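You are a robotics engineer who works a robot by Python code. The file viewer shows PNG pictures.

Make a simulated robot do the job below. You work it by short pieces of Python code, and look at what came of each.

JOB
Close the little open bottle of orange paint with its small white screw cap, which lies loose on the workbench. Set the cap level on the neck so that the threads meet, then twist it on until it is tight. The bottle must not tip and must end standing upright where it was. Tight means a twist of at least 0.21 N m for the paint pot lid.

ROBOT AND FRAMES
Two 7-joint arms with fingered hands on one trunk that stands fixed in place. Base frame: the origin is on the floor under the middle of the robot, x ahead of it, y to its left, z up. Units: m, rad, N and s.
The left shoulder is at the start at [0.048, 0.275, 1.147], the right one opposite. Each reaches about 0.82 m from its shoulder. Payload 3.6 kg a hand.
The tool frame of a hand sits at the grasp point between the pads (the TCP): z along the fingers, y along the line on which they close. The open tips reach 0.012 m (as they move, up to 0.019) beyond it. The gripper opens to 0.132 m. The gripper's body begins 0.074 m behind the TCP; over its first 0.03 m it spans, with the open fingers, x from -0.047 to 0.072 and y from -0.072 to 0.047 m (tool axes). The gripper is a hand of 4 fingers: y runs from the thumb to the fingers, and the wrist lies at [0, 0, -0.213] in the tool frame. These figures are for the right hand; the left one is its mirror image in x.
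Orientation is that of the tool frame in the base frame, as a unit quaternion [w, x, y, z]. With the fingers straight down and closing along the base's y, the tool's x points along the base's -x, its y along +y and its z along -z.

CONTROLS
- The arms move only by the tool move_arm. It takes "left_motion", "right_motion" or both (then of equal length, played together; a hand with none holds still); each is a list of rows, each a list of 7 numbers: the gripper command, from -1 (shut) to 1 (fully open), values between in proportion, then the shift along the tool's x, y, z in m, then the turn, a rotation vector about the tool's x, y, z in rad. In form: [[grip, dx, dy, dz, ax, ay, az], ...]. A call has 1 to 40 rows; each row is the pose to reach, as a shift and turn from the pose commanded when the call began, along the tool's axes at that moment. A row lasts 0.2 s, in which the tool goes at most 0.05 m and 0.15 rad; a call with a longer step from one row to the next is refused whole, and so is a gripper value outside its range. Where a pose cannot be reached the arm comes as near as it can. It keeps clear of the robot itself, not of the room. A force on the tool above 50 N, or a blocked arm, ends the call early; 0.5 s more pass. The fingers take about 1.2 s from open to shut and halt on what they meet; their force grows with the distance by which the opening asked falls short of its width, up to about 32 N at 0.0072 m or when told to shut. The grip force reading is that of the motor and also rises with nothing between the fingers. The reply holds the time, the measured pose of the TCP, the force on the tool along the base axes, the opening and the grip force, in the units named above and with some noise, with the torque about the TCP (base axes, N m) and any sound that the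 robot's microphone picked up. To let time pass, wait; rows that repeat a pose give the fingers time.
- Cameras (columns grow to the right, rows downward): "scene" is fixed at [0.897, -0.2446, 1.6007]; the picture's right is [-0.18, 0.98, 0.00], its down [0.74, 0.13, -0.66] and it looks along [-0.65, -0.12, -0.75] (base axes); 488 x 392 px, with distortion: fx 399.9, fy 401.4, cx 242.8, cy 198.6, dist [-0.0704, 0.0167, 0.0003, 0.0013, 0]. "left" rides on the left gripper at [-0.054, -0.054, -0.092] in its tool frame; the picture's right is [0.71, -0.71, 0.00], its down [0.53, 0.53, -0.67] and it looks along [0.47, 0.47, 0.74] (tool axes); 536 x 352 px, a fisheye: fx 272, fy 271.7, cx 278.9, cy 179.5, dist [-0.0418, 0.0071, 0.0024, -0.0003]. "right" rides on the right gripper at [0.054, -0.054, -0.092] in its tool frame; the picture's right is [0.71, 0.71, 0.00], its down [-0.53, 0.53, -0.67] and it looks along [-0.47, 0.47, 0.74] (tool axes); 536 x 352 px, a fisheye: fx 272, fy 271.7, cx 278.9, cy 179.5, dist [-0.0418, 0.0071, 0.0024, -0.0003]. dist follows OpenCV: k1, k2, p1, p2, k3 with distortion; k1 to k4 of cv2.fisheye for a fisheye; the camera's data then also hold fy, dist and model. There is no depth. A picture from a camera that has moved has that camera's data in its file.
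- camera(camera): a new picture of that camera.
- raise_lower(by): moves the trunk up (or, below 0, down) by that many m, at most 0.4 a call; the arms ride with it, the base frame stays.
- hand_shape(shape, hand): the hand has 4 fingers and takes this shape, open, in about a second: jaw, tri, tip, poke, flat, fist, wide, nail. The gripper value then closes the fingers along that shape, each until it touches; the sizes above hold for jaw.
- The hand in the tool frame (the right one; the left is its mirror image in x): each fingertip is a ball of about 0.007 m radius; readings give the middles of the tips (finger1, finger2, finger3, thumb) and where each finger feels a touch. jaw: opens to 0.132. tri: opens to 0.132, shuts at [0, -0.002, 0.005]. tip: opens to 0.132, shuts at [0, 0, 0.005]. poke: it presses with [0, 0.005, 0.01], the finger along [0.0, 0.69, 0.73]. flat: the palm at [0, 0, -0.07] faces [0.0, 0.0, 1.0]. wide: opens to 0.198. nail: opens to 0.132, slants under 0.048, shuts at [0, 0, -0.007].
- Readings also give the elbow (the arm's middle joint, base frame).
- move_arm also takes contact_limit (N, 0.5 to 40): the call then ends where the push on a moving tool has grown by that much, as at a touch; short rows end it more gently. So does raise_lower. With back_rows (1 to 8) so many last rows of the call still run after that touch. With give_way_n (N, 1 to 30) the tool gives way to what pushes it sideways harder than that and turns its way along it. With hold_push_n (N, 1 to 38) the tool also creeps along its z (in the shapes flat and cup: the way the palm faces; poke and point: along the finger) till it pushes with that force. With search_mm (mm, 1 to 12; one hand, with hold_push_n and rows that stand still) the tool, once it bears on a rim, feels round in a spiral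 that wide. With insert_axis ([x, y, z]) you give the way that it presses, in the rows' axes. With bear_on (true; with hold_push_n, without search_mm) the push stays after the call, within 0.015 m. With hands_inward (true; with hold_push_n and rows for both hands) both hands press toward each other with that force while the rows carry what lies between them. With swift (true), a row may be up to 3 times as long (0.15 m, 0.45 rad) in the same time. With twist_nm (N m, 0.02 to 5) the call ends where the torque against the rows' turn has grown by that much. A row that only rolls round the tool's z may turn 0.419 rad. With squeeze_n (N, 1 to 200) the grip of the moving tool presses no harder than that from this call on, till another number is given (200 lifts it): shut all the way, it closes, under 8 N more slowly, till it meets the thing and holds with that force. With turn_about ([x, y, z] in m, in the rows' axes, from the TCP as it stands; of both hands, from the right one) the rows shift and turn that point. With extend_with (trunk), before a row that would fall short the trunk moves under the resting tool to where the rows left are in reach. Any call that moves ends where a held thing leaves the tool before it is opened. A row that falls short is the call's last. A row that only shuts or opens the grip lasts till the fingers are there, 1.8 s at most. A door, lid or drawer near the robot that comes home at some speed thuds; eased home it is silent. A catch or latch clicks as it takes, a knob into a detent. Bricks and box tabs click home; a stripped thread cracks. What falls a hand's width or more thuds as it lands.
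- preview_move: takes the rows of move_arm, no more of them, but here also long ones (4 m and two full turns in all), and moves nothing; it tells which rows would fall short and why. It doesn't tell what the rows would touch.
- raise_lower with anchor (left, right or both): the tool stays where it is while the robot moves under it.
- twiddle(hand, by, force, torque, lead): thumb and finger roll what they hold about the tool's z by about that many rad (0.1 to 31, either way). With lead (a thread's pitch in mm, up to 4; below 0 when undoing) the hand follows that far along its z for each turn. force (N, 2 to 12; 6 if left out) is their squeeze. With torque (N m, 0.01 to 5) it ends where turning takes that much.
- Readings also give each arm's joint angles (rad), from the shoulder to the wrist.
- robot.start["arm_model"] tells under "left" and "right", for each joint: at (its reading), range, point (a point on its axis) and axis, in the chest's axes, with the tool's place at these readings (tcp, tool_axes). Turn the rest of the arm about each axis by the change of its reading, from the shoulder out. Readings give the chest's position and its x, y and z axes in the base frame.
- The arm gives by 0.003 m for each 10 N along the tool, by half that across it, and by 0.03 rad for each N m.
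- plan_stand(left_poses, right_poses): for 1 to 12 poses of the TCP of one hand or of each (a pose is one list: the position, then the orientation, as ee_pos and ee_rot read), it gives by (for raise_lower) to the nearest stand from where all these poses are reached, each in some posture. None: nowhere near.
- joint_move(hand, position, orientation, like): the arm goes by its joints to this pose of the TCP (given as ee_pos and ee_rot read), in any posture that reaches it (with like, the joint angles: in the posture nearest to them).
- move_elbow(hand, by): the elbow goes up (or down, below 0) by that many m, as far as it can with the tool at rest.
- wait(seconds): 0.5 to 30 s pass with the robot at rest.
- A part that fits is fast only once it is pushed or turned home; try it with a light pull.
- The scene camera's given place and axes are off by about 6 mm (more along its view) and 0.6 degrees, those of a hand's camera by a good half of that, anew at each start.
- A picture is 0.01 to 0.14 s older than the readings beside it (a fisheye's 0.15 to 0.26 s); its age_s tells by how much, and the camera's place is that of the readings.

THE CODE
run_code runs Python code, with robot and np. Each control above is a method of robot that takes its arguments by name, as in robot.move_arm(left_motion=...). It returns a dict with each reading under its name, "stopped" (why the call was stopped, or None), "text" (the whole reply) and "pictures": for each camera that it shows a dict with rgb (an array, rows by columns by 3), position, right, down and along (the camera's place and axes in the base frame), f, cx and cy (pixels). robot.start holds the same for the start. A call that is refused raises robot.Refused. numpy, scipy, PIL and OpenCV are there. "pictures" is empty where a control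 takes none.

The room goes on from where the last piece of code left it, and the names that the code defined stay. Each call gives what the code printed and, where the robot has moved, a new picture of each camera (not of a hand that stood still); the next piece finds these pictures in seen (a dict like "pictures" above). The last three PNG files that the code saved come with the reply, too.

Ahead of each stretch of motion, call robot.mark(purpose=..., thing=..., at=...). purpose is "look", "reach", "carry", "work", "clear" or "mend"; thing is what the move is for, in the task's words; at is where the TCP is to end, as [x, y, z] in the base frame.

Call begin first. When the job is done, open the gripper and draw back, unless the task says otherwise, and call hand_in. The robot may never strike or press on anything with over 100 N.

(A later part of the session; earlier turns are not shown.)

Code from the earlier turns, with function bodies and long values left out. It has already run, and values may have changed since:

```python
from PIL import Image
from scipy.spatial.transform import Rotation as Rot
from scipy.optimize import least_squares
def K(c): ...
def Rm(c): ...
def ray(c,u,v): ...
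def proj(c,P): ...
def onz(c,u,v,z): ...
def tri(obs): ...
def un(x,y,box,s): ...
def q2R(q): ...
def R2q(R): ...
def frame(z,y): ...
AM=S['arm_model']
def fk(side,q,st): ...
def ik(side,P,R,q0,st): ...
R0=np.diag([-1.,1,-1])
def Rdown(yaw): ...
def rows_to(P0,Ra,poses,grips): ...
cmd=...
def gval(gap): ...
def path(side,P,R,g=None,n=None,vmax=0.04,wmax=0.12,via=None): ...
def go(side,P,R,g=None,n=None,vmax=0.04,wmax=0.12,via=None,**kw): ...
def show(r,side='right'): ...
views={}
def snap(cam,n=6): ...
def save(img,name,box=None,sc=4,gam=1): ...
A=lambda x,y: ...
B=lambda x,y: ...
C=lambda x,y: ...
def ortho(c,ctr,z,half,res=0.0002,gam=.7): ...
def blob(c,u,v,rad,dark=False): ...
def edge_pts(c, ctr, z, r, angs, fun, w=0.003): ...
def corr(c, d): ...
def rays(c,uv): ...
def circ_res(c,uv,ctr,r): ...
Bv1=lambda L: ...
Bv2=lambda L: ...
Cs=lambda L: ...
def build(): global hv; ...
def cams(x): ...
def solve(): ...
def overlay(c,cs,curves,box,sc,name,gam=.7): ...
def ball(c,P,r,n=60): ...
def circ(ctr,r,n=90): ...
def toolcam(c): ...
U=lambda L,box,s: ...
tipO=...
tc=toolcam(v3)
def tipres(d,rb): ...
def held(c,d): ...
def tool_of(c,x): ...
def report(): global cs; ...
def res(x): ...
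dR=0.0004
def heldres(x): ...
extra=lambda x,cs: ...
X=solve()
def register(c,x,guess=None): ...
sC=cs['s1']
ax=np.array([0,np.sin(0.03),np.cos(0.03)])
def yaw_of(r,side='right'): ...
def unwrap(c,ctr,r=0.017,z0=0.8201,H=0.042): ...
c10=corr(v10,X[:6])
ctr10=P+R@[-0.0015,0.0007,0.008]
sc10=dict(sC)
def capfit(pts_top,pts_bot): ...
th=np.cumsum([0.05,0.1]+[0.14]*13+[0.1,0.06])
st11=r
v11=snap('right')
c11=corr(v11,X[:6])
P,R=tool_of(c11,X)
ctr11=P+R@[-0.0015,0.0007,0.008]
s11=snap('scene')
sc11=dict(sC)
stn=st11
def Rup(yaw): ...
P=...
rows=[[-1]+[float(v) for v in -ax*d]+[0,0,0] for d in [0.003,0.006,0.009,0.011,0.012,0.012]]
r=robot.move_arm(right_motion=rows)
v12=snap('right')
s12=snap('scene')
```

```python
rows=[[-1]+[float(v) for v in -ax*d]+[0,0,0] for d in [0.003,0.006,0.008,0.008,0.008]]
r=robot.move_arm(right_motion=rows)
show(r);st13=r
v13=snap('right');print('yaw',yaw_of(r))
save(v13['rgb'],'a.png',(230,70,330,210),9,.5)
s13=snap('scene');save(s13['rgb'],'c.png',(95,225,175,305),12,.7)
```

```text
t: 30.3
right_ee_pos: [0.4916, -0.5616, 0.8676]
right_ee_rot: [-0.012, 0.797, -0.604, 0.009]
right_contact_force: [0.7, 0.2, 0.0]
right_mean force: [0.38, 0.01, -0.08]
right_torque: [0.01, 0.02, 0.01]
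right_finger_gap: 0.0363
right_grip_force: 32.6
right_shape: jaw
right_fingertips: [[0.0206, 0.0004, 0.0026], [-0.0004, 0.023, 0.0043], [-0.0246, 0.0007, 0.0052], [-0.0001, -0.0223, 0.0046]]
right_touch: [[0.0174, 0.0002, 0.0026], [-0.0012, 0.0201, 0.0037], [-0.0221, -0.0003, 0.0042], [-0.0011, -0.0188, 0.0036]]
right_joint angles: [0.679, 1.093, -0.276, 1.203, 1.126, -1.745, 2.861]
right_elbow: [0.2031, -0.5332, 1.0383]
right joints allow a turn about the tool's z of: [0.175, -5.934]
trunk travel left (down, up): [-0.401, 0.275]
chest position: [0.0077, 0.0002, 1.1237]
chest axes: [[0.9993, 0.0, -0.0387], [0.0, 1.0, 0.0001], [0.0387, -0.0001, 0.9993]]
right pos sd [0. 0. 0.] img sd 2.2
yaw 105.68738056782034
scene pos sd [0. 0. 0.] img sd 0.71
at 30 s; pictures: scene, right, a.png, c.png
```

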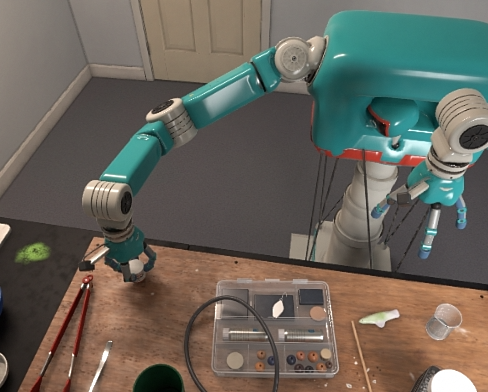

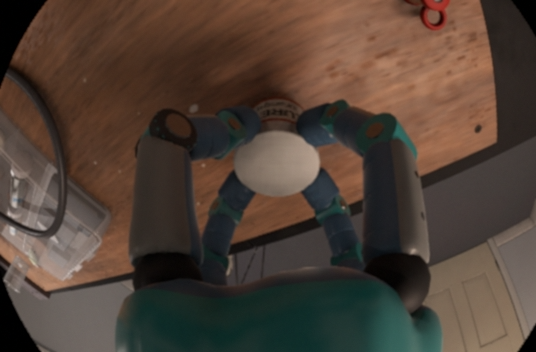

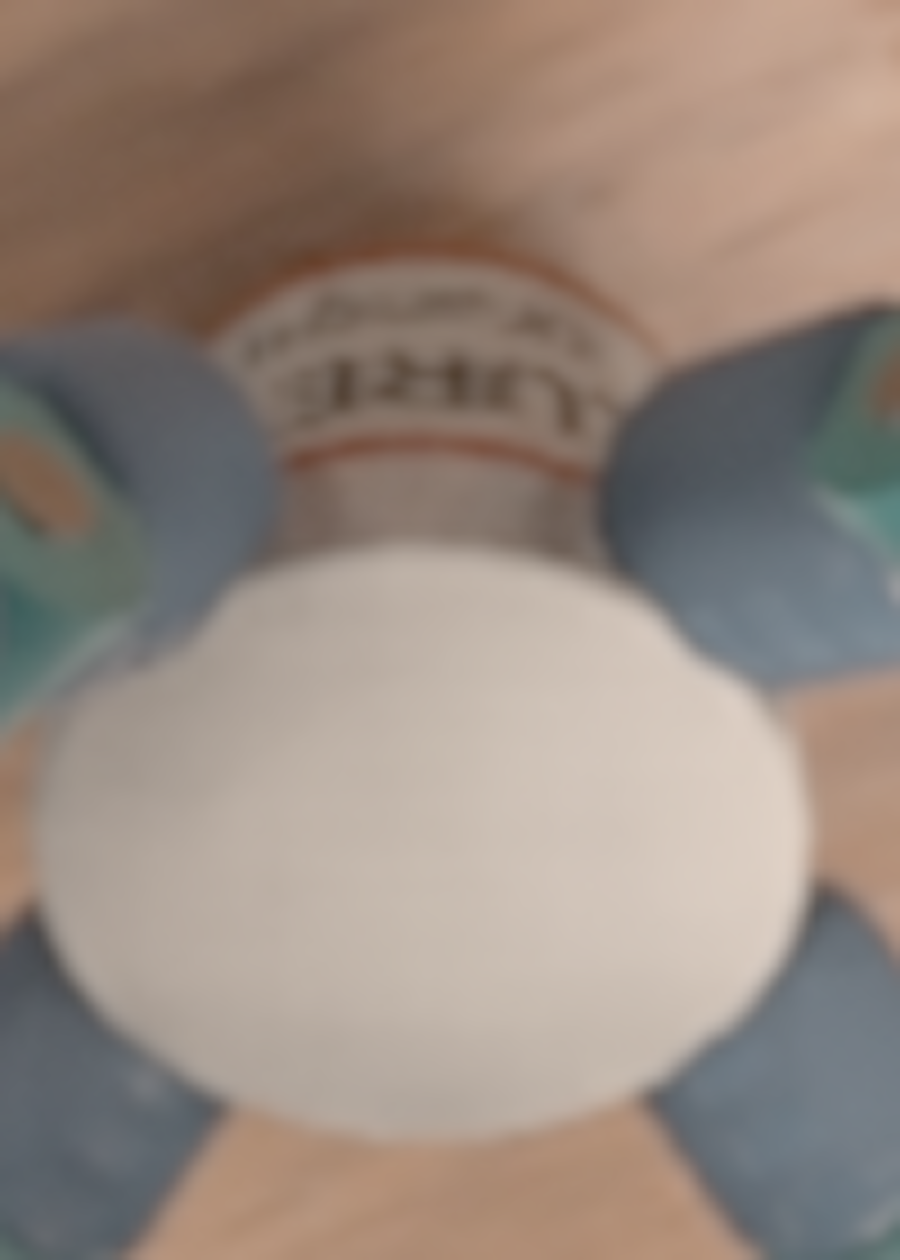

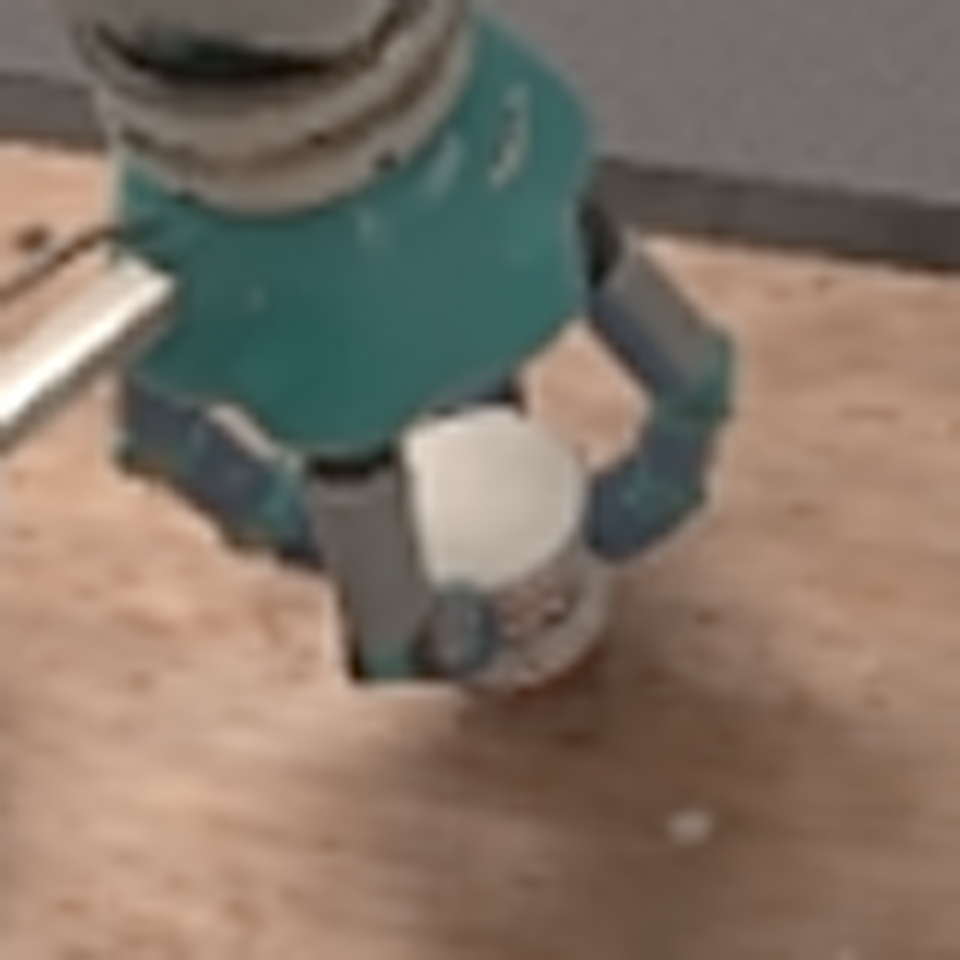

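```python
W=lambda L:U(L,(230,70),9)
top13=W([(35,820),(50,930),(110,1025),(200,1098),(320,1134),(425,1142),(540,1132),(640,1103),(740,1030),(795,930),(810,835),(790,740),(300,560),(420,543),(540,556)])
bot13=W([(310,468),(370,453),(430,450),(500,459),(560,474)])
base13=W([(215,322),(270,278),(340,250),(420,238),(500,248),(570,277),(640,332)])
t=corr(tc,X[:6])
def circ3_res(c,uv,ctr,n,r):
    n=n/np.linalg.norm(n);a=np.cross(n,[1,0,0]);a/=np.linalg.norm(a);b=np.cross(n,a)
    d=rays(c,uv)@Rm(c).T;P=c['position']+d*(((ctr-c['position'])@n)/(d@n))[:,None]-ctr
    an=np.arctan2(P@b,P@a);at=lambda an:proj(c,ctr+r*(np.outer(np.cos(an),a)+np.outer(np.sin(an),b)))
    p=at(an);tt=at(an+1e-3)-p;tt/=np.linalg.norm(tt,axis=1)[:,None];e=uv-p;return e[:,0]*tt[:,1]-e[:,1]*tt[:,0]
def hang(p):
    n=np.array([p[3],p[4],1.]);n/=np.linalg.norm(n)
    return np.r_[circ3_res(t,top13,p[:3],n,.0201),circ3_res(t,bot13,p[:3]+n*.0081,n,.0201),circ3_res(t,base13,p[:3]+n*p[5],n,X[20]+dR),(p[5]-0.040)/0.001]
f=least_squares(hang,[-.002,.001,0,0,.03,.04],x_scale=.001);print(f.x.round(4),f.fun.round(1),np.sqrt(np.diag(np.linalg.inv(f.jac.T@f.jac))).round(4)*.4)
R13=q2R(st13['right_ee_rot']);print('vertical in tool',(R13.T@[0,0,-1]).round(4))
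# left flip by joint interpolation
qL0=np.array(st13['left_joint angles']);PL=np.array([0.30,-0.05,1.09])
qL1,e=ik('left',PL,Rup(0),np.array([0.6,0.1,-0.8,1.4,1.4,1.5,0.]),st13);print(qL0,qL1.round(2))
for s in np.linspace(0,1,7):
    p,R,pp=fk('left',qL0+(qL1-qL0)*s,st13);print(round(s,2),p.round(3),R[:,2].round(2),'wrist',pp[5].round(3),'elbow',pp[3].round(3))
```

```text
[-0.0031  0.0011 -0.0017  0.0089 -0.0151  0.0401] [-0.4 -0.4 -0.1  0.5 -0.1 -0.4 -0.   0.7  0.6 -0.5 -0.6 -0.1 -0.3 -0.1
 -0.  -0.   0.4  0.4  0.1  0.   0.3  0.2 -0.1 -0.1 -0.1 -0.1  0.2  0.1] [0.00012 0.00016 0.00024 0.00492 0.00492 0.00036]
vertical in tool [1.000e-04 3.000e-02 9.996e-01]
[ 1.841  0.443 -1.201  1.463 -1.319  1.691 -0.141] [ 0.83  0.04 -1.31  1.44  0.75  1.6   0.08]
0.0 [ 0.417 -0.014  1.06 ] [-0.  0. -1.] wrist [ 0.417 -0.014  1.273] elbow [0.349 0.264 1.231]
0.17 [ 0.325 -0.025  1.008] [-0.5  -0.03 -0.87] wrist [ 0.431 -0.019  1.193] elbow [0.359 0.26  1.172]
0.33 [ 0.245 -0.034  1.008] [-0.86 -0.05 -0.5 ] wrist [ 0.429 -0.024  1.115] elbow [0.359 0.257 1.112]
0.5 [ 0.201 -0.042  1.041] [-1.   -0.06 -0.  ] wrist [ 0.413 -0.029  1.041] elbow [0.347 0.253 1.053]
0.67 [ 0.201 -0.047  1.082] [-0.86 -0.06  0.5 ] wrist [ 0.385 -0.034  0.976] elbow [0.325 0.248 0.998]
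0.83 [ 0.24  -0.049  1.105] [-0.5  -0.04  0.87] wrist [ 0.346 -0.041  0.921] elbow [0.294 0.242 0.948]
1.0 [ 0.3  -0.05  1.09] [ 0. -0.  1.] wrist [ 0.3   -0.05   0.877] elbow [0.256 0.235 0.906]
at 30 s; pictures: none, as the robot has not moved
```

```python
def ease(n,k=0.2):
    t=(np.arange(n)+.5)/n;v=np.minimum(1,np.minimum(t,1-t)/k);return np.cumsum(v)/v.sum()
Rr0=Rdown(yaw_of(st13))@Rot.from_rotvec([0.03,0,0]).as_matrix();Pr0=np.array([0.492,-0.5616,0.8672])
print('cmd vs read',Rot.from_matrix(Rr0.T@R13).as_rotvec().round(4))
y0=yaw_of(st13)-360;y1=25.0;N=40
PR=np.array([0.30,-0.05,1.16]);via=np.array([0.47,-0.50,1.16])
sr=ease(N,0.12);sp=ease(N,0.25)
posesR=[((1-s)**2*Pr0+2*s*(1-s)*via+s*s*PR, Rdown(y0+(y1-y0)*a)@Rot.from_rotvec([0.03*max(0,1-4*a),0,0]).as_matrix()) for s,a in zip(sp,sr)]
rowsR=rows_to(Pr0,Rr0,posesR,[-1]*N)
Pl0=np.array(st13['left_ee_pos']);Rl0=q2R(st13['left_ee_rot']);print(Pl0,st13['left_ee_rot'])
Rl0=R0.copy();W0=Pl0+[0,0,0.213];W1=PL-[0,0,0.213]
sl=np.r_[ease(32,0.2),np.ones(8)];posesL=[]
for s in sl:
    R=Rot.from_rotvec([0,np.pi*s,0]).as_matrix()@Rl0
    w=W0+(W1-W0)*s+np.array([0.095*np.sin(np.pi*s),0,0])
    posesL.append((w+0.213*R[:,2],R))
for i in range(0,32,4): print(i,posesL[i][0].round(3),posesL[i][1][:,2].round(2),(posesL[i][0]-.213*posesL[i][1][:,2]).round(3),posesR[i][0].round(3))
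rowsL=rows_to(Pl0,Rl0,posesL,[1+(gval(0.062)-1)*min(1,s*2) for s in sl])
def steps(rows):
    a=np.array([[0]*7]+rows);return np.linalg.norm(np.diff(a[:,1:4],axis=0),axis=1).max().round(3),max((Rot.from_rotvec(a[i,4:]).inv()*Rot.from_rotvec(a[i+1,4:])).magnitude() for i in range(len(rows))).round(3)
print(steps(rowsR),steps(rowsL))
try:
    print(robot.preview_move(left_motion=rowsL,right_motion=rowsR)['text'])
except Exception as e: print('refused',e)
```

```text
cmd vs read [-0.     -0.0001  0.    ]
[ 0.4194 -0.0143  1.0582] [-0.001, 0.0, 1.0, 0.0]
0 [ 0.418 -0.014  1.057] [-0.01  0.   -1.  ] [ 0.42  -0.014  1.27 ] [ 0.492 -0.561  0.868]
4 [ 0.382 -0.017  1.034] [-0.24  0.   -0.97] [ 0.433 -0.017  1.241] [ 0.49  -0.556  0.891]
8 [ 0.315 -0.022  1.021] [-0.65  0.   -0.76] [ 0.454 -0.022  1.182] [ 0.483 -0.538  0.941]
12 [ 0.264 -0.028  1.044] [-0.93  0.   -0.36] [ 0.462 -0.028  1.12 ] [ 0.47  -0.501  1.003]
16 [ 0.238 -0.034  1.085] [-0.99  0.    0.12] [ 0.449 -0.034  1.059] [ 0.451 -0.45   1.055]
20 [ 0.24  -0.039  1.12 ] [-0.82  0.    0.58] [ 0.414 -0.039  0.997] [ 0.426 -0.385  1.096]
24 [ 0.265 -0.045  1.126] [-0.45  0.    0.89] [ 0.361 -0.045  0.936] [ 0.397 -0.307  1.127]
28 [ 0.293 -0.049  1.1  ] [-0.09  0.    1.  ] [ 0.311 -0.049  0.888] [ 0.362 -0.214  1.148]
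Traceback (most recent call last):
  File "code33", line 22, in <module>
    print(steps(rowsR),steps(rowsL))
          ~~~~~^^^^^^^
  File "code33", line 21, in steps
    a=np.array([[0]*7]+rows);return np.linalg.norm(np.diff(a[:,1:4],axis=0),axis=1).max().round(3),max((Rot.from_rotvec(a[i,4:]).inv()*Rot.from_rotvec(a[i+1,4:])).magnitude() for i in range(len(rows))).round(3)
                                                                                                   ^^^^^^^^^^^^^^^^^^^^^^^^^^^^^^^^^^^^^^^^^^^^^^^^^^^^^^^^^^^^^^^^^^^^^^^^^^^^^^^^^^^^^^^^^^^^^^^^^^^^^^^^^^^^
AttributeError: 'float' object has no attribute 'round'
at 30 s; pictures: none, as the robot has not moved
```

```python
def steps(rows):
    a=np.array([[0]*7]+rows);return round(np.linalg.norm(np.diff(a[:,1:4],axis=0),axis=1).max(),3),round(max((Rot.from_rotvec(a[i,4:]).inv()*Rot.from_rotvec(a[i+1,4:])).magnitude() for i in range(len(rows))),3)
print(steps(rowsR),steps(rowsL))
for kw in [dict(left_motion=rowsL,right_motion=rowsR),dict(left_motion=rowsL)]:
    try: print(robot.preview_move(**kw)['text'],'\n')
    except Exception as e: print('refused',e)
```

```text
(np.float64(0.027), 0.139) (np.float64(0.019), 0.123)
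right hand would fall short: row 26 (row 26: joint 3, 7 at its end (1 is at the shoulder); short by 0.014 m and 3.456 rad; another posture of the arm reaches the last pose; with extend_with the robot looks for a place from which the rows are in reach)
left fingertips at the last pose, as now bent (base frame): [[0.225, -0.05, 1.097], [0.298, 0.023, 1.097], [0.371, -0.05, 1.097], [0.298, -0.123, 1.097]]
right fingertips at the last pose, as now bent (base frame): [[0.282, -0.058, 1.155], [0.291, -0.029, 1.154], [0.323, -0.039, 1.153], [0.31, -0.07, 1.154]] 

every row is in reach
left fingertips at the last pose, as now bent (base frame): [[0.225, -0.05, 1.097], [0.298, 0.023, 1.097], [0.371, -0.05, 1.097], [0.298, -0.123, 1.097]]
at 30 s; pictures: scene
```

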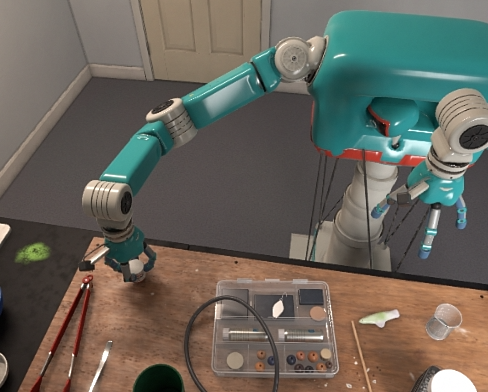

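```python
def unwrap_rows(rows):
    prev=np.zeros(3);out=[]
    for r_ in rows:
        v=np.array(r_[4:]);n=np.linalg.norm(v)
        if n>1e-6: v=min([v+k*2*np.pi*v/n for k in(-2,-1,0,1)],key=lambda w:np.linalg.norm(w-prev))
        prev=v;out.append(r_[:4]+[float(a) for a in v])
    return out
rowsR=unwrap_rows(rowsR);print(np.round(rowsR[-1],3),np.linalg.norm(np.diff(np.array(rowsR)[:,4:],axis=0),axis=1).max())
try: print(robot.preview_move(left_motion=rowsL,right_motion=rowsR)['text'],'\n')
except Exception as e: print('refused',e)
# whole sequence in long rows: carry, lower, twist
idx=list(range(1,40,2))
pr=[posesR[i] for i in idx]+[(PR-[0,0,0.04],Rdown(y1))]+[(PR-[0,0,0.04],Rdown(y1-a)) for a in range(20,181,20)]
pl=[posesL[i] for i in idx]+[posesL[-1]]*10
try: print(robot.preview_move(left_motion=unwrap_rows(rows_to(Pl0,Rl0,pl,[0]*30)),right_motion=unwrap_rows(rows_to(Pr0,Rr0,pr,[-1]*30)))['text'])
except Exception as e: print('refused',e)
```

```text
[-1.    -0.544  0.038 -0.294  0.086 -0.073 -4.873] 0.13862754355908377
every row is in reach
left fingertips at the last pose, as now bent (base frame): [[0.225, -0.05, 1.097], [0.298, 0.023, 1.097], [0.371, -0.05, 1.097], [0.298, -0.123, 1.097]]
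right fingertips at the last pose, as now bent (base frame): [[0.282, -0.058, 1.155], [0.291, -0.029, 1.154], [0.323, -0.039, 1.153], [0.31, -0.07, 1.154]] 

every row is in reach
left fingertips at the last pose, as now bent (base frame): [[0.225, -0.05, 1.097], [0.298, 0.023, 1.097], [0.371, -0.05, 1.097], [0.298, -0.123, 1.097]]
right fingertips at the last pose, as now bent (base frame): [[0.319, -0.042, 1.115], [0.31, -0.071, 1.114], [0.278, -0.061, 1.113], [0.291, -0.03, 1.114]]
at 30 s; pictures: scene
```

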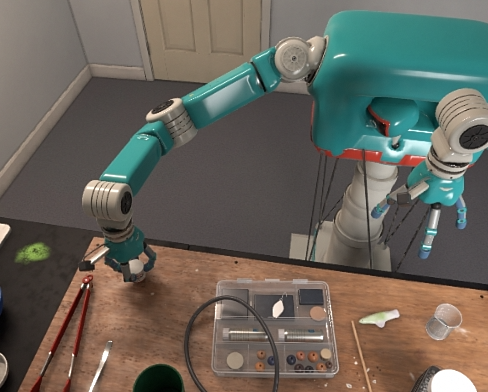

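```python
robot.mark(purpose='carry',thing='bottle of orange paint',at=[0.30,-0.05,1.16])
r=robot.move_arm(left_motion=rowsL,right_motion=rowsR)
print(r['text']);st14=r
cmd['right']=[PR.copy(),Rdown(y1),-1.0];cmd['left']=[PL.copy(),posesL[-1][1],rowsL[-1][0]]
v14=snap('right');l14=snap('left');s14=snap('scene')
save(v14['rgb'],'a.png',(170,20,400,240),5,.6)
save(l14['rgb'],'b.png',(170,20,400,240),5,.6)
save(s14['rgb'],'c.png',(300,40,488,260),5,.7)
```

```text
t: 39.5
left_ee_pos: [0.2969, -0.0499, 1.0909]
left_ee_rot: [1.0, 0.001, 0.002, -0.001]
left_contact_force: [0.4, -0.3, -0.2]
left_torque: [0.01, 0.01, 0.01]
left_finger_gap: 0.0621
left_grip_force: 0.1
left_shape: jaw
left_fingertips: [[-0.0371, -0.0003, 0.0044], [-0.0005, 0.0374, 0.0041], [0.0372, 0.0004, 0.0052], [0.0005, -0.0375, 0.0042]]
left_joint angles: [0.639, -0.031, -1.115, 1.457, 0.522, 1.449, 0.255]
left_elbow: [0.2128, 0.2269, 0.8705]
right_ee_pos: [0.3002, -0.0492, 1.1599]
right_ee_rot: [-0.001, -0.216, 0.976, 0.0]
right_contact_force: [-0.1, 0.3, -1.1]
right_torque: [0.01, -0.04, 0.0]
right_finger_gap: 0.0363
right_grip_force: 32.3
right_shape: jaw
right_fingertips: [[0.0206, 0.0004, 0.0026], [-0.0004, 0.023, 0.0043], [-0.0246, 0.0007, 0.0052], [-0.0001, -0.0223, 0.0046]]
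right_touch: [[0.0171, 0.0001, 0.0032], [-0.0011, 0.0203, 0.0038], [-0.0216, 0.0001, 0.004], [-0.0014, -0.0194, 0.0028]]
right_joint angles: [1.99, 0.7, -1.021, 1.864, 2.136, -1.778, -0.281]
right_elbow: [0.317, -0.329, 1.2979]
left joints allow a turn about the tool's z of: [0.524, -3.142]
right joints allow a turn about the tool's z of: [4.014, -2.793]
trunk travel left (down, up): [-0.401, 0.275]
chest position: [0.0075, 0.0003, 1.1237]
chest axes: [[0.9993, 0.0, -0.0385], [0.0, 1.0, 0.0], [0.0385, 0.0, 0.9993]]
right pos sd [0. 0. 0.] img sd 5.35
left pos sd [0. 0. 0.] img sd 2.2
scene pos sd [0. 0. 0.] img sd 0.71
at 40 s; pictures: scene, right, left, a.png, b.png, c.png
```

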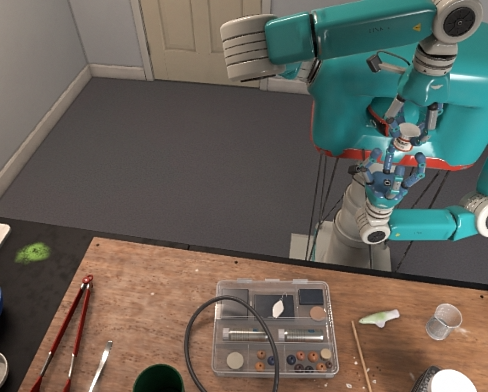

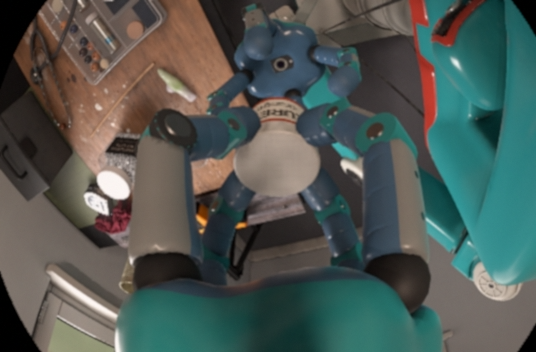

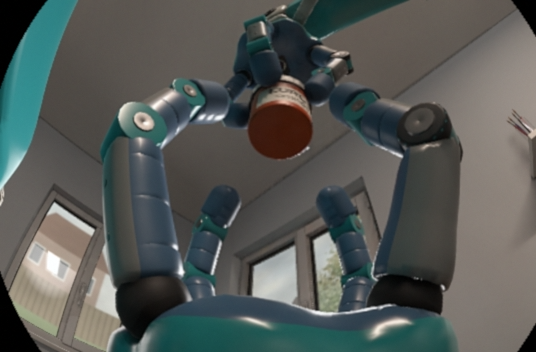

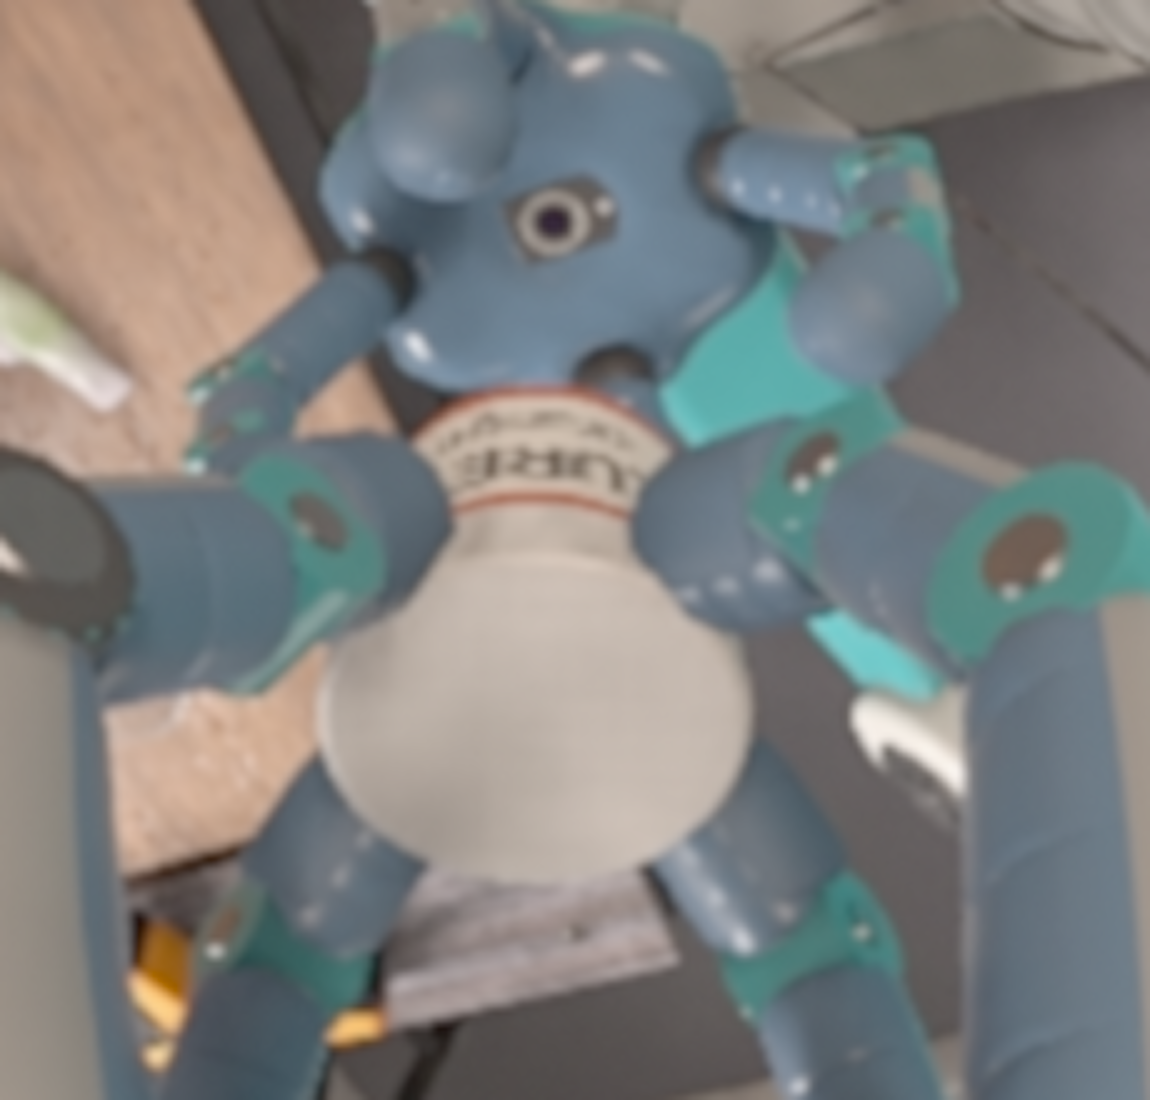

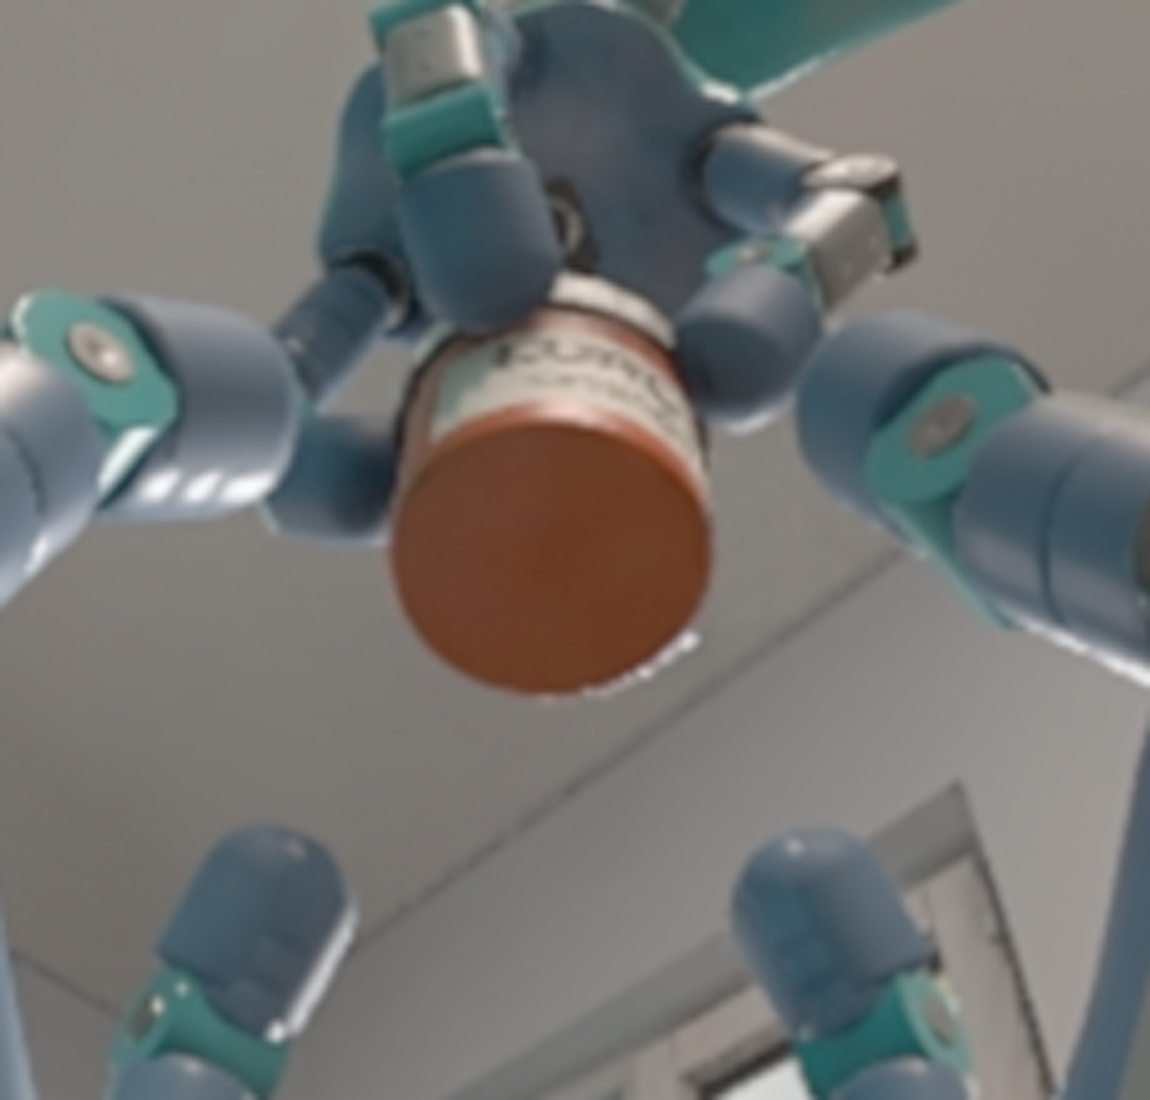

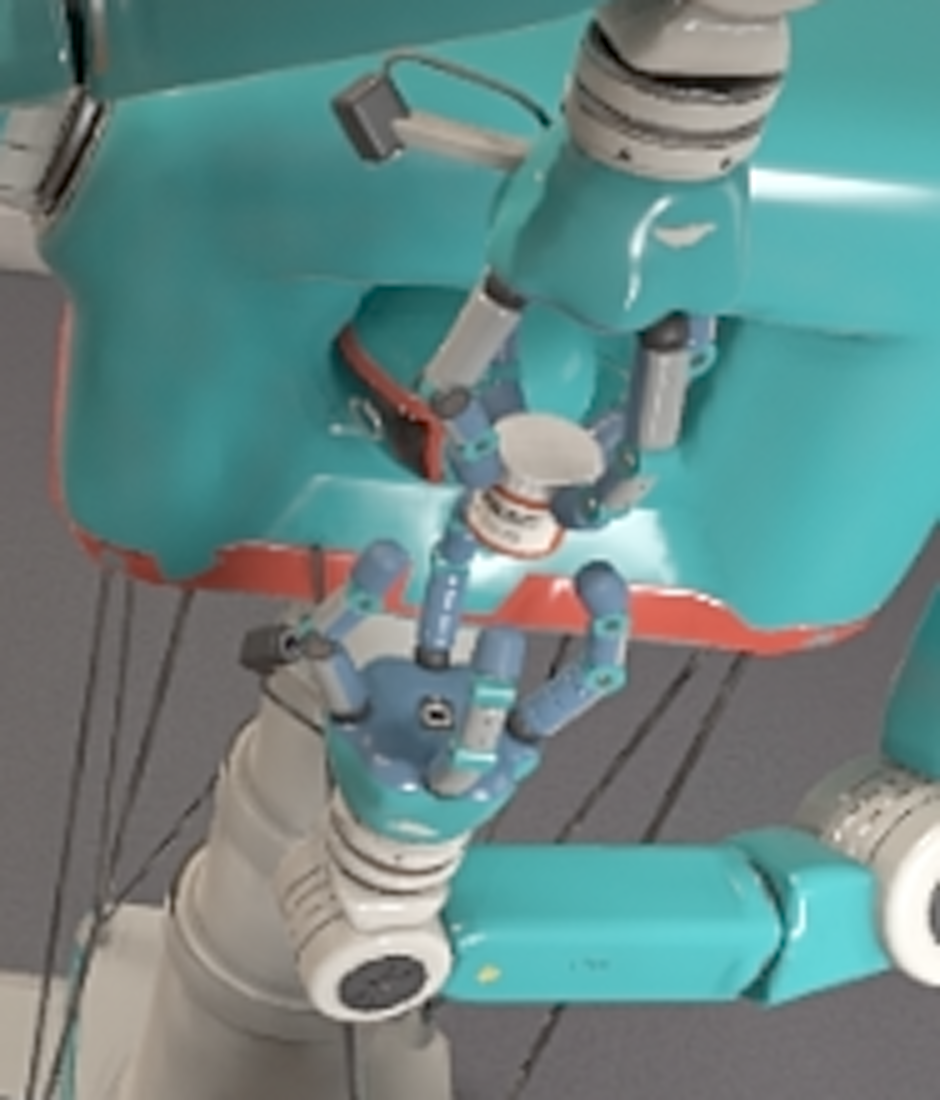

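```python
V=lambda L:U(L,(170,20),5)
# right camera: left palm mark and two left tips
cR=corr(v14,X[:6]);Pr,Rr=tool_of(cR,X)
base_w=Pr+Rr@[-0.0027,0.0005,0.0384];print('base by right hand',base_w.round(4))
for z in [1.0209,1.018,1.024]: print('palm mark',z,onz(cR,*V([(554,221)])[0],z).round(4))
tA=onz(cR,*V([(443,125)])[0],1.0955);tB=onz(cR,*V([(860,312)])[0],1.0955)
print('tips',tA.round(4),tB.round(4),'centre by tips',(tA+[0,0.0374,0]).round(4),(tB+[0.0371,0,0]).round(4))
# left camera: calibrate on its tips as was done for the right
Ml=np.diag([-1.,1,1]);tl=dict(l14);tl['position']=np.array([-0.054,-0.054,-0.0925]);tl['right']=np.array([0.7071,-0.7071,0]);tl['down']=np.array([0.5265,0.5265,-0.6675]);tl['along']=np.array([0.472,0.472,0.7446])
def tipfit(c0,rad,Ls,dirs):
    def fr(d):
        c=corr(c0,np.r_[d,0,0,0]);o=[]
        for (a,b),L in zip(dirs,Ls):
            D=rays(c,L)@Rm(c).T;D/=np.linalg.norm(D,axis=1)[:,None];w=np.array([rad*a,rad*b,0.005])-c['position']
            o.append((np.linalg.norm(np.cross(D,w),axis=1)-0.0075)/np.linalg.norm(w)*272)
        return np.concatenate(o)
    f=least_squares(fr,np.zeros(3),x_scale=.001);return f.x,f.fun.std()
dr,e1=tipfit(tc,0.038,tipO['v2'][1],[(1,0),(0,1),(-1,0),(0,-1)])
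dl,e2=tipfit(tl,0.0374,[V([(245,315),(285,352),(300,410),(290,465),(255,500)]),V([(225,842),(270,823),(325,843),(354,900)]),V([(732,905),(760,850),(815,827),(865,848)]),V([(900,312),(840,330),(803,380),(800,430),(825,475)])],[(-1,0),(0,1),(1,0),(0,-1)])
print('tip-fit shifts',dr.round(4),e1,dl.round(4),e2,'right true',X[:3].round(4))
dL=dl+(X[:3]-dr)*[0,1,1];tL=corr(tl,np.r_[dL,0,0,0])
bo=V([(391,550),(410,620),(465,672),(550,696),(620,683),(690,630),(713,550),(690,480),(630,436),(550,421),(470,437),(410,485)])
for rr in [0.0165,0.0168]:
    f=least_squares(lambda p:circ_res(tL,bo,p,rr),[0,0,.03],x_scale=.001);print(rr,'base in left tool',f.x.round(4),f.fun.std().round(2))
f=least_squares(lambda p:circ_res(tL,bo,[p[0],p[1],0.0306],p[2]),[0,0,.017],x_scale=.001);print('z fixed',f.x.round(4))
```

```text
base by right hand [ 0.3026 -0.049   1.1199]
palm mark 1.0209 [ 0.2983 -0.0524  1.0209]
palm mark 1.018 [ 0.2986 -0.0515  1.018 ]
palm mark 1.024 [ 0.298  -0.0533  1.024 ]
tips [ 0.2987 -0.0909  1.0955] [ 0.2581 -0.0505  1.0955] centre by tips [ 0.2987 -0.0535  1.0955] [ 0.2952 -0.0505  1.0955]
tip-fit shifts [-0.0008  0.0023  0.0116] 1.0417351433567303 [-0.0002  0.0016  0.008 ] 0.8590515086070407 right true [-0.0002  0.0042 -0.0041]
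0.0165 base in left tool [-0.0039 -0.0045  0.0163] 0.33
0.0168 base in left tool [-0.003  -0.0035  0.0185] 0.33
z fixed [0.0024 0.0018 0.0185]
at 40 s; pictures: none, as the robot has not moved
```

```python
robot.mark(purpose='carry',thing='bottle of orange paint',at=[0.2955,-0.0524,1.1245])
PR2=PR+[-0.0045,-0.0024,-0.0352]
rowsR=path('right',PR2,Rdown(y1),n=6,via=PR+[-0.0045,-0.0024,-0.01])
rowsL=path('left',PL,cmd['left'][1],g=gval(0.050),n=6)
r=robot.move_arm(left_motion=rowsL+rowsL[-1:],right_motion=rowsR+rowsR[-1:])
cmd['right'][0]=PR2;cmd['left'][2]=gval(0.05)
print(r['text']);st15=r
v15=snap('right');l15=snap('left');s15=snap('scene')
save(v15['rgb'],'a.png',(170,20,400,240),5,.6)
save(l15['rgb'],'b.png',(170,50,400,270),5,.6)
save(s15['rgb'],'c.png',(350,100,450,210),9,.7)
```

```text
t: 41.4
left_ee_pos: [0.297, -0.0499, 1.0908]
left_ee_rot: [1.0, 0.001, 0.002, -0.001]
left_contact_force: [0.1, -0.4, -0.1]
left_torque: [-0.01, -0.02, 0.01]
left_finger_gap: 0.0497
left_grip_force: 0.1
left_shape: jaw
left_fingertips: [[-0.0322, -0.0001, 0.0048], [-0.0002, 0.0318, 0.0064], [0.0318, 0.0001, 0.0061], [-0.0002, -0.0325, 0.0056]]
left_joint angles: [0.639, -0.031, -1.115, 1.461, 0.524, 1.445, 0.253]
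left_elbow: [0.2137, 0.23, 0.8694]
right_ee_pos: [0.297, -0.0513, 1.123]
right_ee_rot: [-0.001, -0.216, 0.976, 0.0]
right_contact_force: [0.9, -0.2, -1.1]
right_torque: [0.0, -0.01, 0.0]
right_finger_gap: 0.0363
right_grip_force: 31.6
right_shape: jaw
right_fingertips: [[0.0206, 0.0004, 0.0026], [-0.0004, 0.023, 0.0043], [-0.0246, 0.0007, 0.0052], [-0.0001, -0.0223, 0.0046]]
right_touch: [[0.0175, -0.0001, 0.0033], [-0.0009, 0.0199, 0.0027], [-0.0221, -0.0002, 0.0037], [-0.0007, -0.0193, 0.0022]]
right_joint angles: [1.946, 0.71, -1.063, 1.96, 2.094, -1.707, -0.246]
right_elbow: [0.3228, -0.3327, 1.2861]
left joints allow a turn about the tool's z of: [0.524, -3.142]
right joints allow a turn about the tool's z of: [4.014, -2.793]
trunk travel left (down, up): [-0.401, 0.275]
chest position: [0.0099, 0.0002, 1.1221]
chest axes: [[0.9992, 0.0, -0.0389], [0.0, 1.0, 0.0], [0.0389, 0.0, 0.9992]]
right pos sd [0. 0. 0.] img sd 4.88
left pos sd [0. 0. 0.] img sd 3.24
scene pos sd [0. 0. 0.] img sd 0.71
at 41 s; pictures: scene, right, left, a.png, b.png, c.png
```

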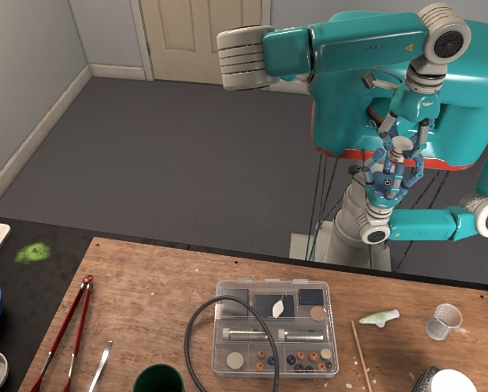

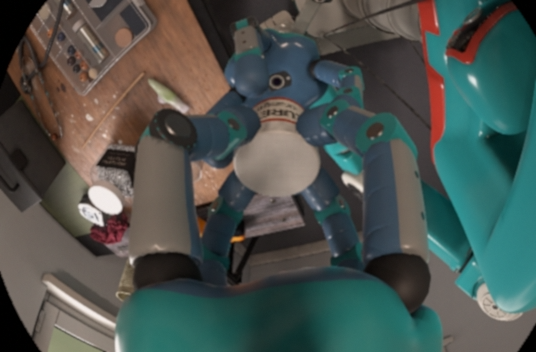

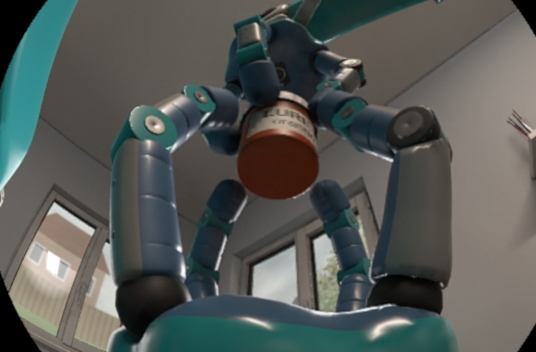

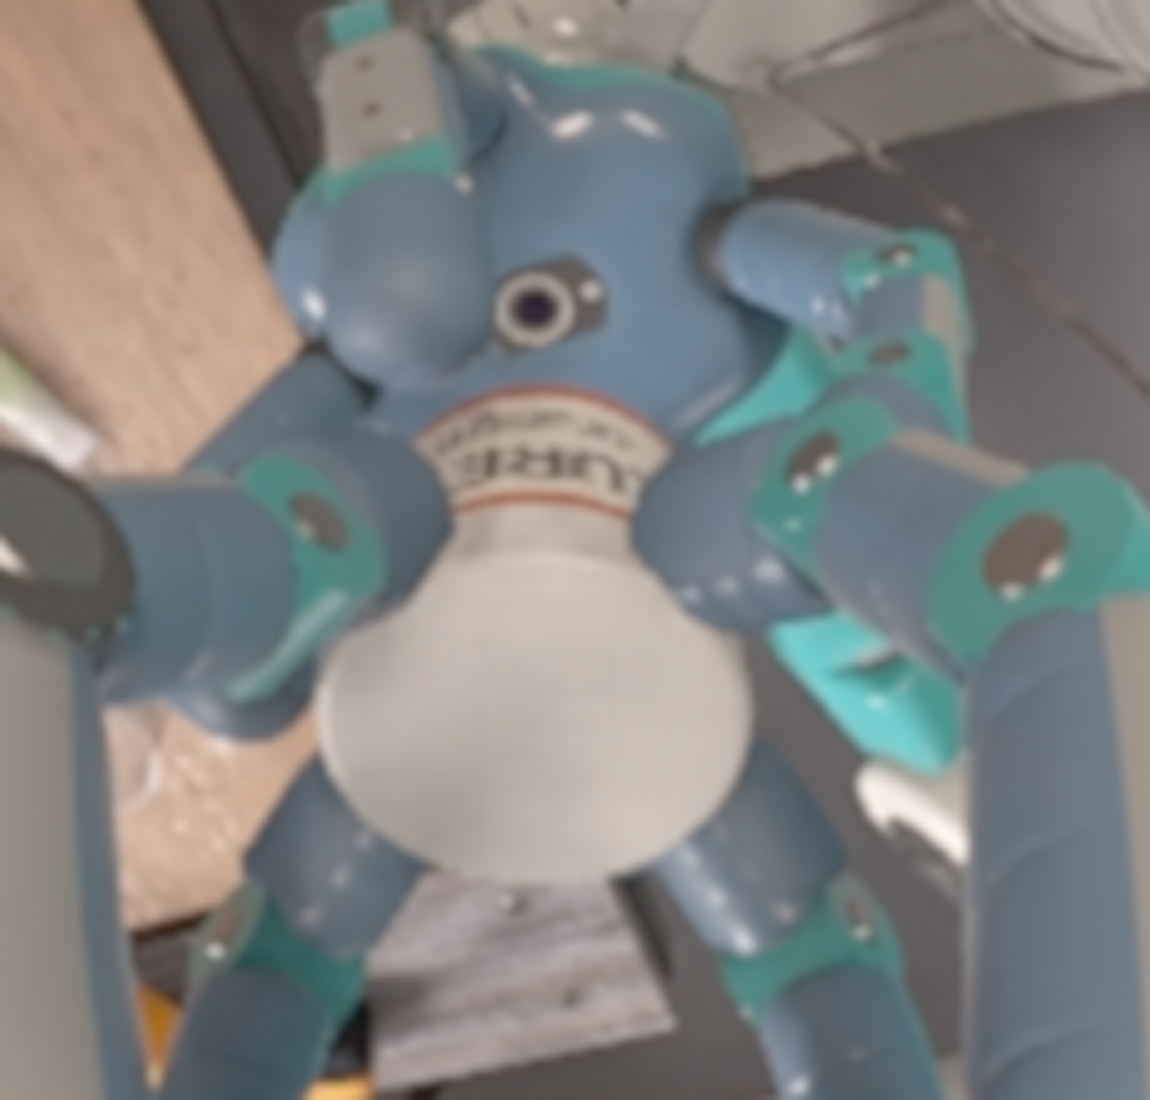

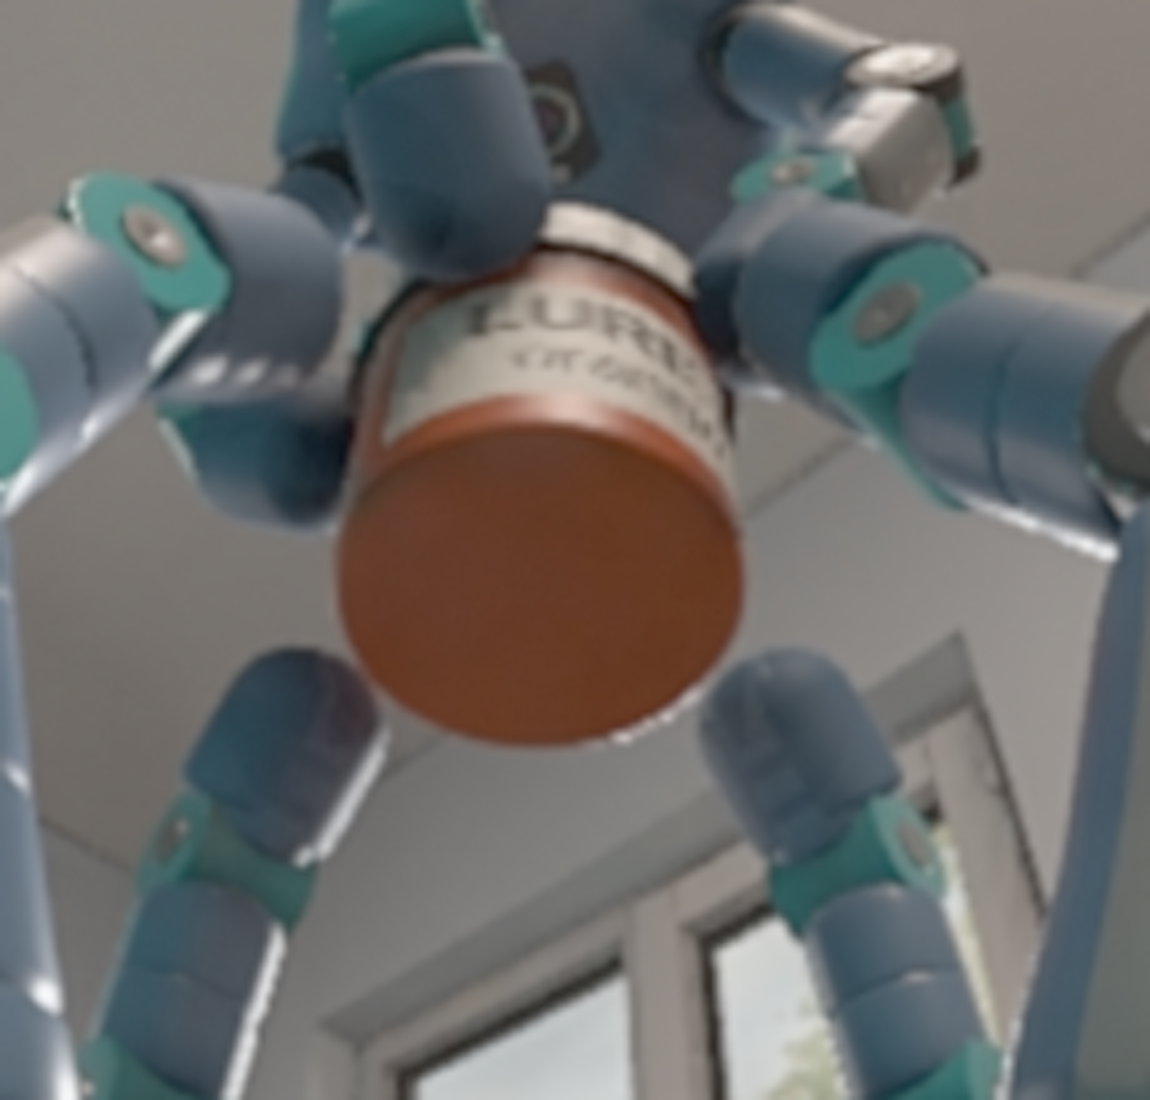

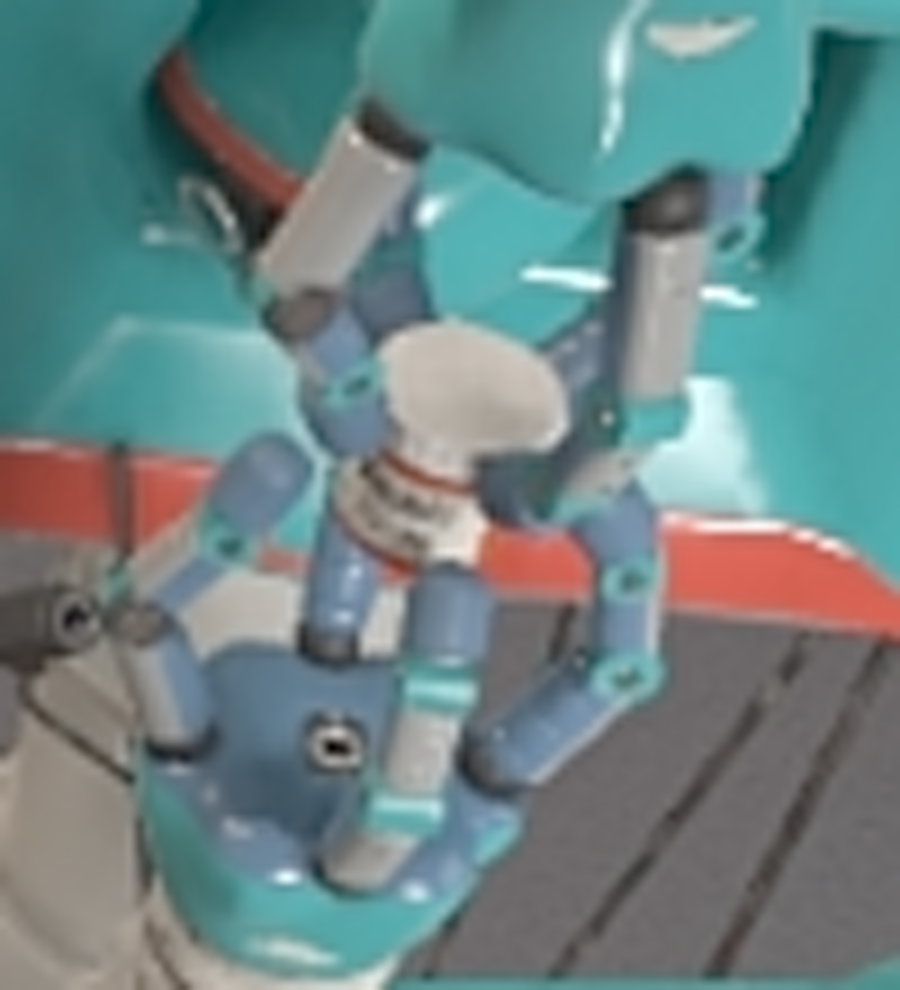

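```python
robot.mark(purpose='reach',thing='bottle of orange paint',at=[0.297,-0.05,1.091])
r=robot.move_arm(left_motion=[[-1,0,0,0,0,0,0]],squeeze_n=25)
cmd['left'][2]=-1.0
print(r['text']);st16=r
v16=snap('right');l16=snap('left');s16=snap('scene')
save(v16['rgb'],'a.png',(170,20,400,240),5,.6)
save(l16['rgb'],'b.png',(170,50,400,270),5,.6)
save(s16['rgb'],'c.png',(350,100,450,210),9,.7)
```

```text
t: 42.7
left_ee_pos: [0.297, -0.05, 1.0911]
left_ee_rot: [1.0, 0.001, 0.002, -0.001]
left_contact_force: [0.0, -0.5, 0.0]
left_mean force: [0.08, -0.1, 0.06]
left_torque: [0.03, -0.03, 0.01]
left_finger_gap: 0.03
left_grip_force: 17.6
left_shape: jaw
left_fingertips: [[-0.0223, 0.0004, 0.0056], [0.0004, 0.0211, 0.0047], [0.0203, -0.0001, 0.0049], [-0.0003, -0.0217, 0.0051]]
left_touch: [[-0.0178, -0.0002, 0.0052], [-0.0009, 0.0163, 0.0047], [0.0154, -0.0006, 0.005], [0.0003, -0.0182, 0.0045]]
left_joint angles: [0.639, -0.031, -1.114, 1.461, 0.524, 1.445, 0.253]
left_elbow: [0.2137, 0.23, 0.8694]
right_ee_pos: [0.297, -0.0513, 1.1229]
right_ee_rot: [-0.001, -0.216, 0.976, 0.0]
right_contact_force: [-0.9, 0.5, -1.7]
right_mean force: [0.2, 0.0, -0.2]
right_torque: [0.01, 0.05, 0.01]
right_finger_gap: 0.0363
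right_grip_force: 32.0
right_shape: jaw
right_fingertips: [[0.0206, 0.0004, 0.0026], [-0.0004, 0.023, 0.0043], [-0.0246, 0.0007, 0.0052], [-0.0001, -0.0223, 0.0046]]
right_touch: [[0.0171, -0.0001, 0.0032], [-0.0012, 0.0204, 0.0028], [-0.0226, -0.0004, 0.0044], [-0.0013, -0.019, 0.0029]]
right_joint angles: [1.946, 0.71, -1.063, 1.962, 2.094, -1.705, -0.246]
right_elbow: [0.3203, -0.336, 1.2837]
left joints allow a turn about the tool's z of: [0.524, -3.142]
trunk travel left (down, up): [-0.401, 0.275]
chest position: [0.0099, 0.0002, 1.122]
chest axes: [[0.9992, 0.0, -0.039], [0.0, 1.0, 0.0], [0.039, 0.0, 0.9992]]
right pos sd [0. 0. 0.] img sd 3.51
left pos sd [0. 0. 0.] img sd 3.73
scene pos sd [0. 0. 0.] img sd 0.71
at 43 s; pictures: scene, left, a.png, b.png, c.png
```

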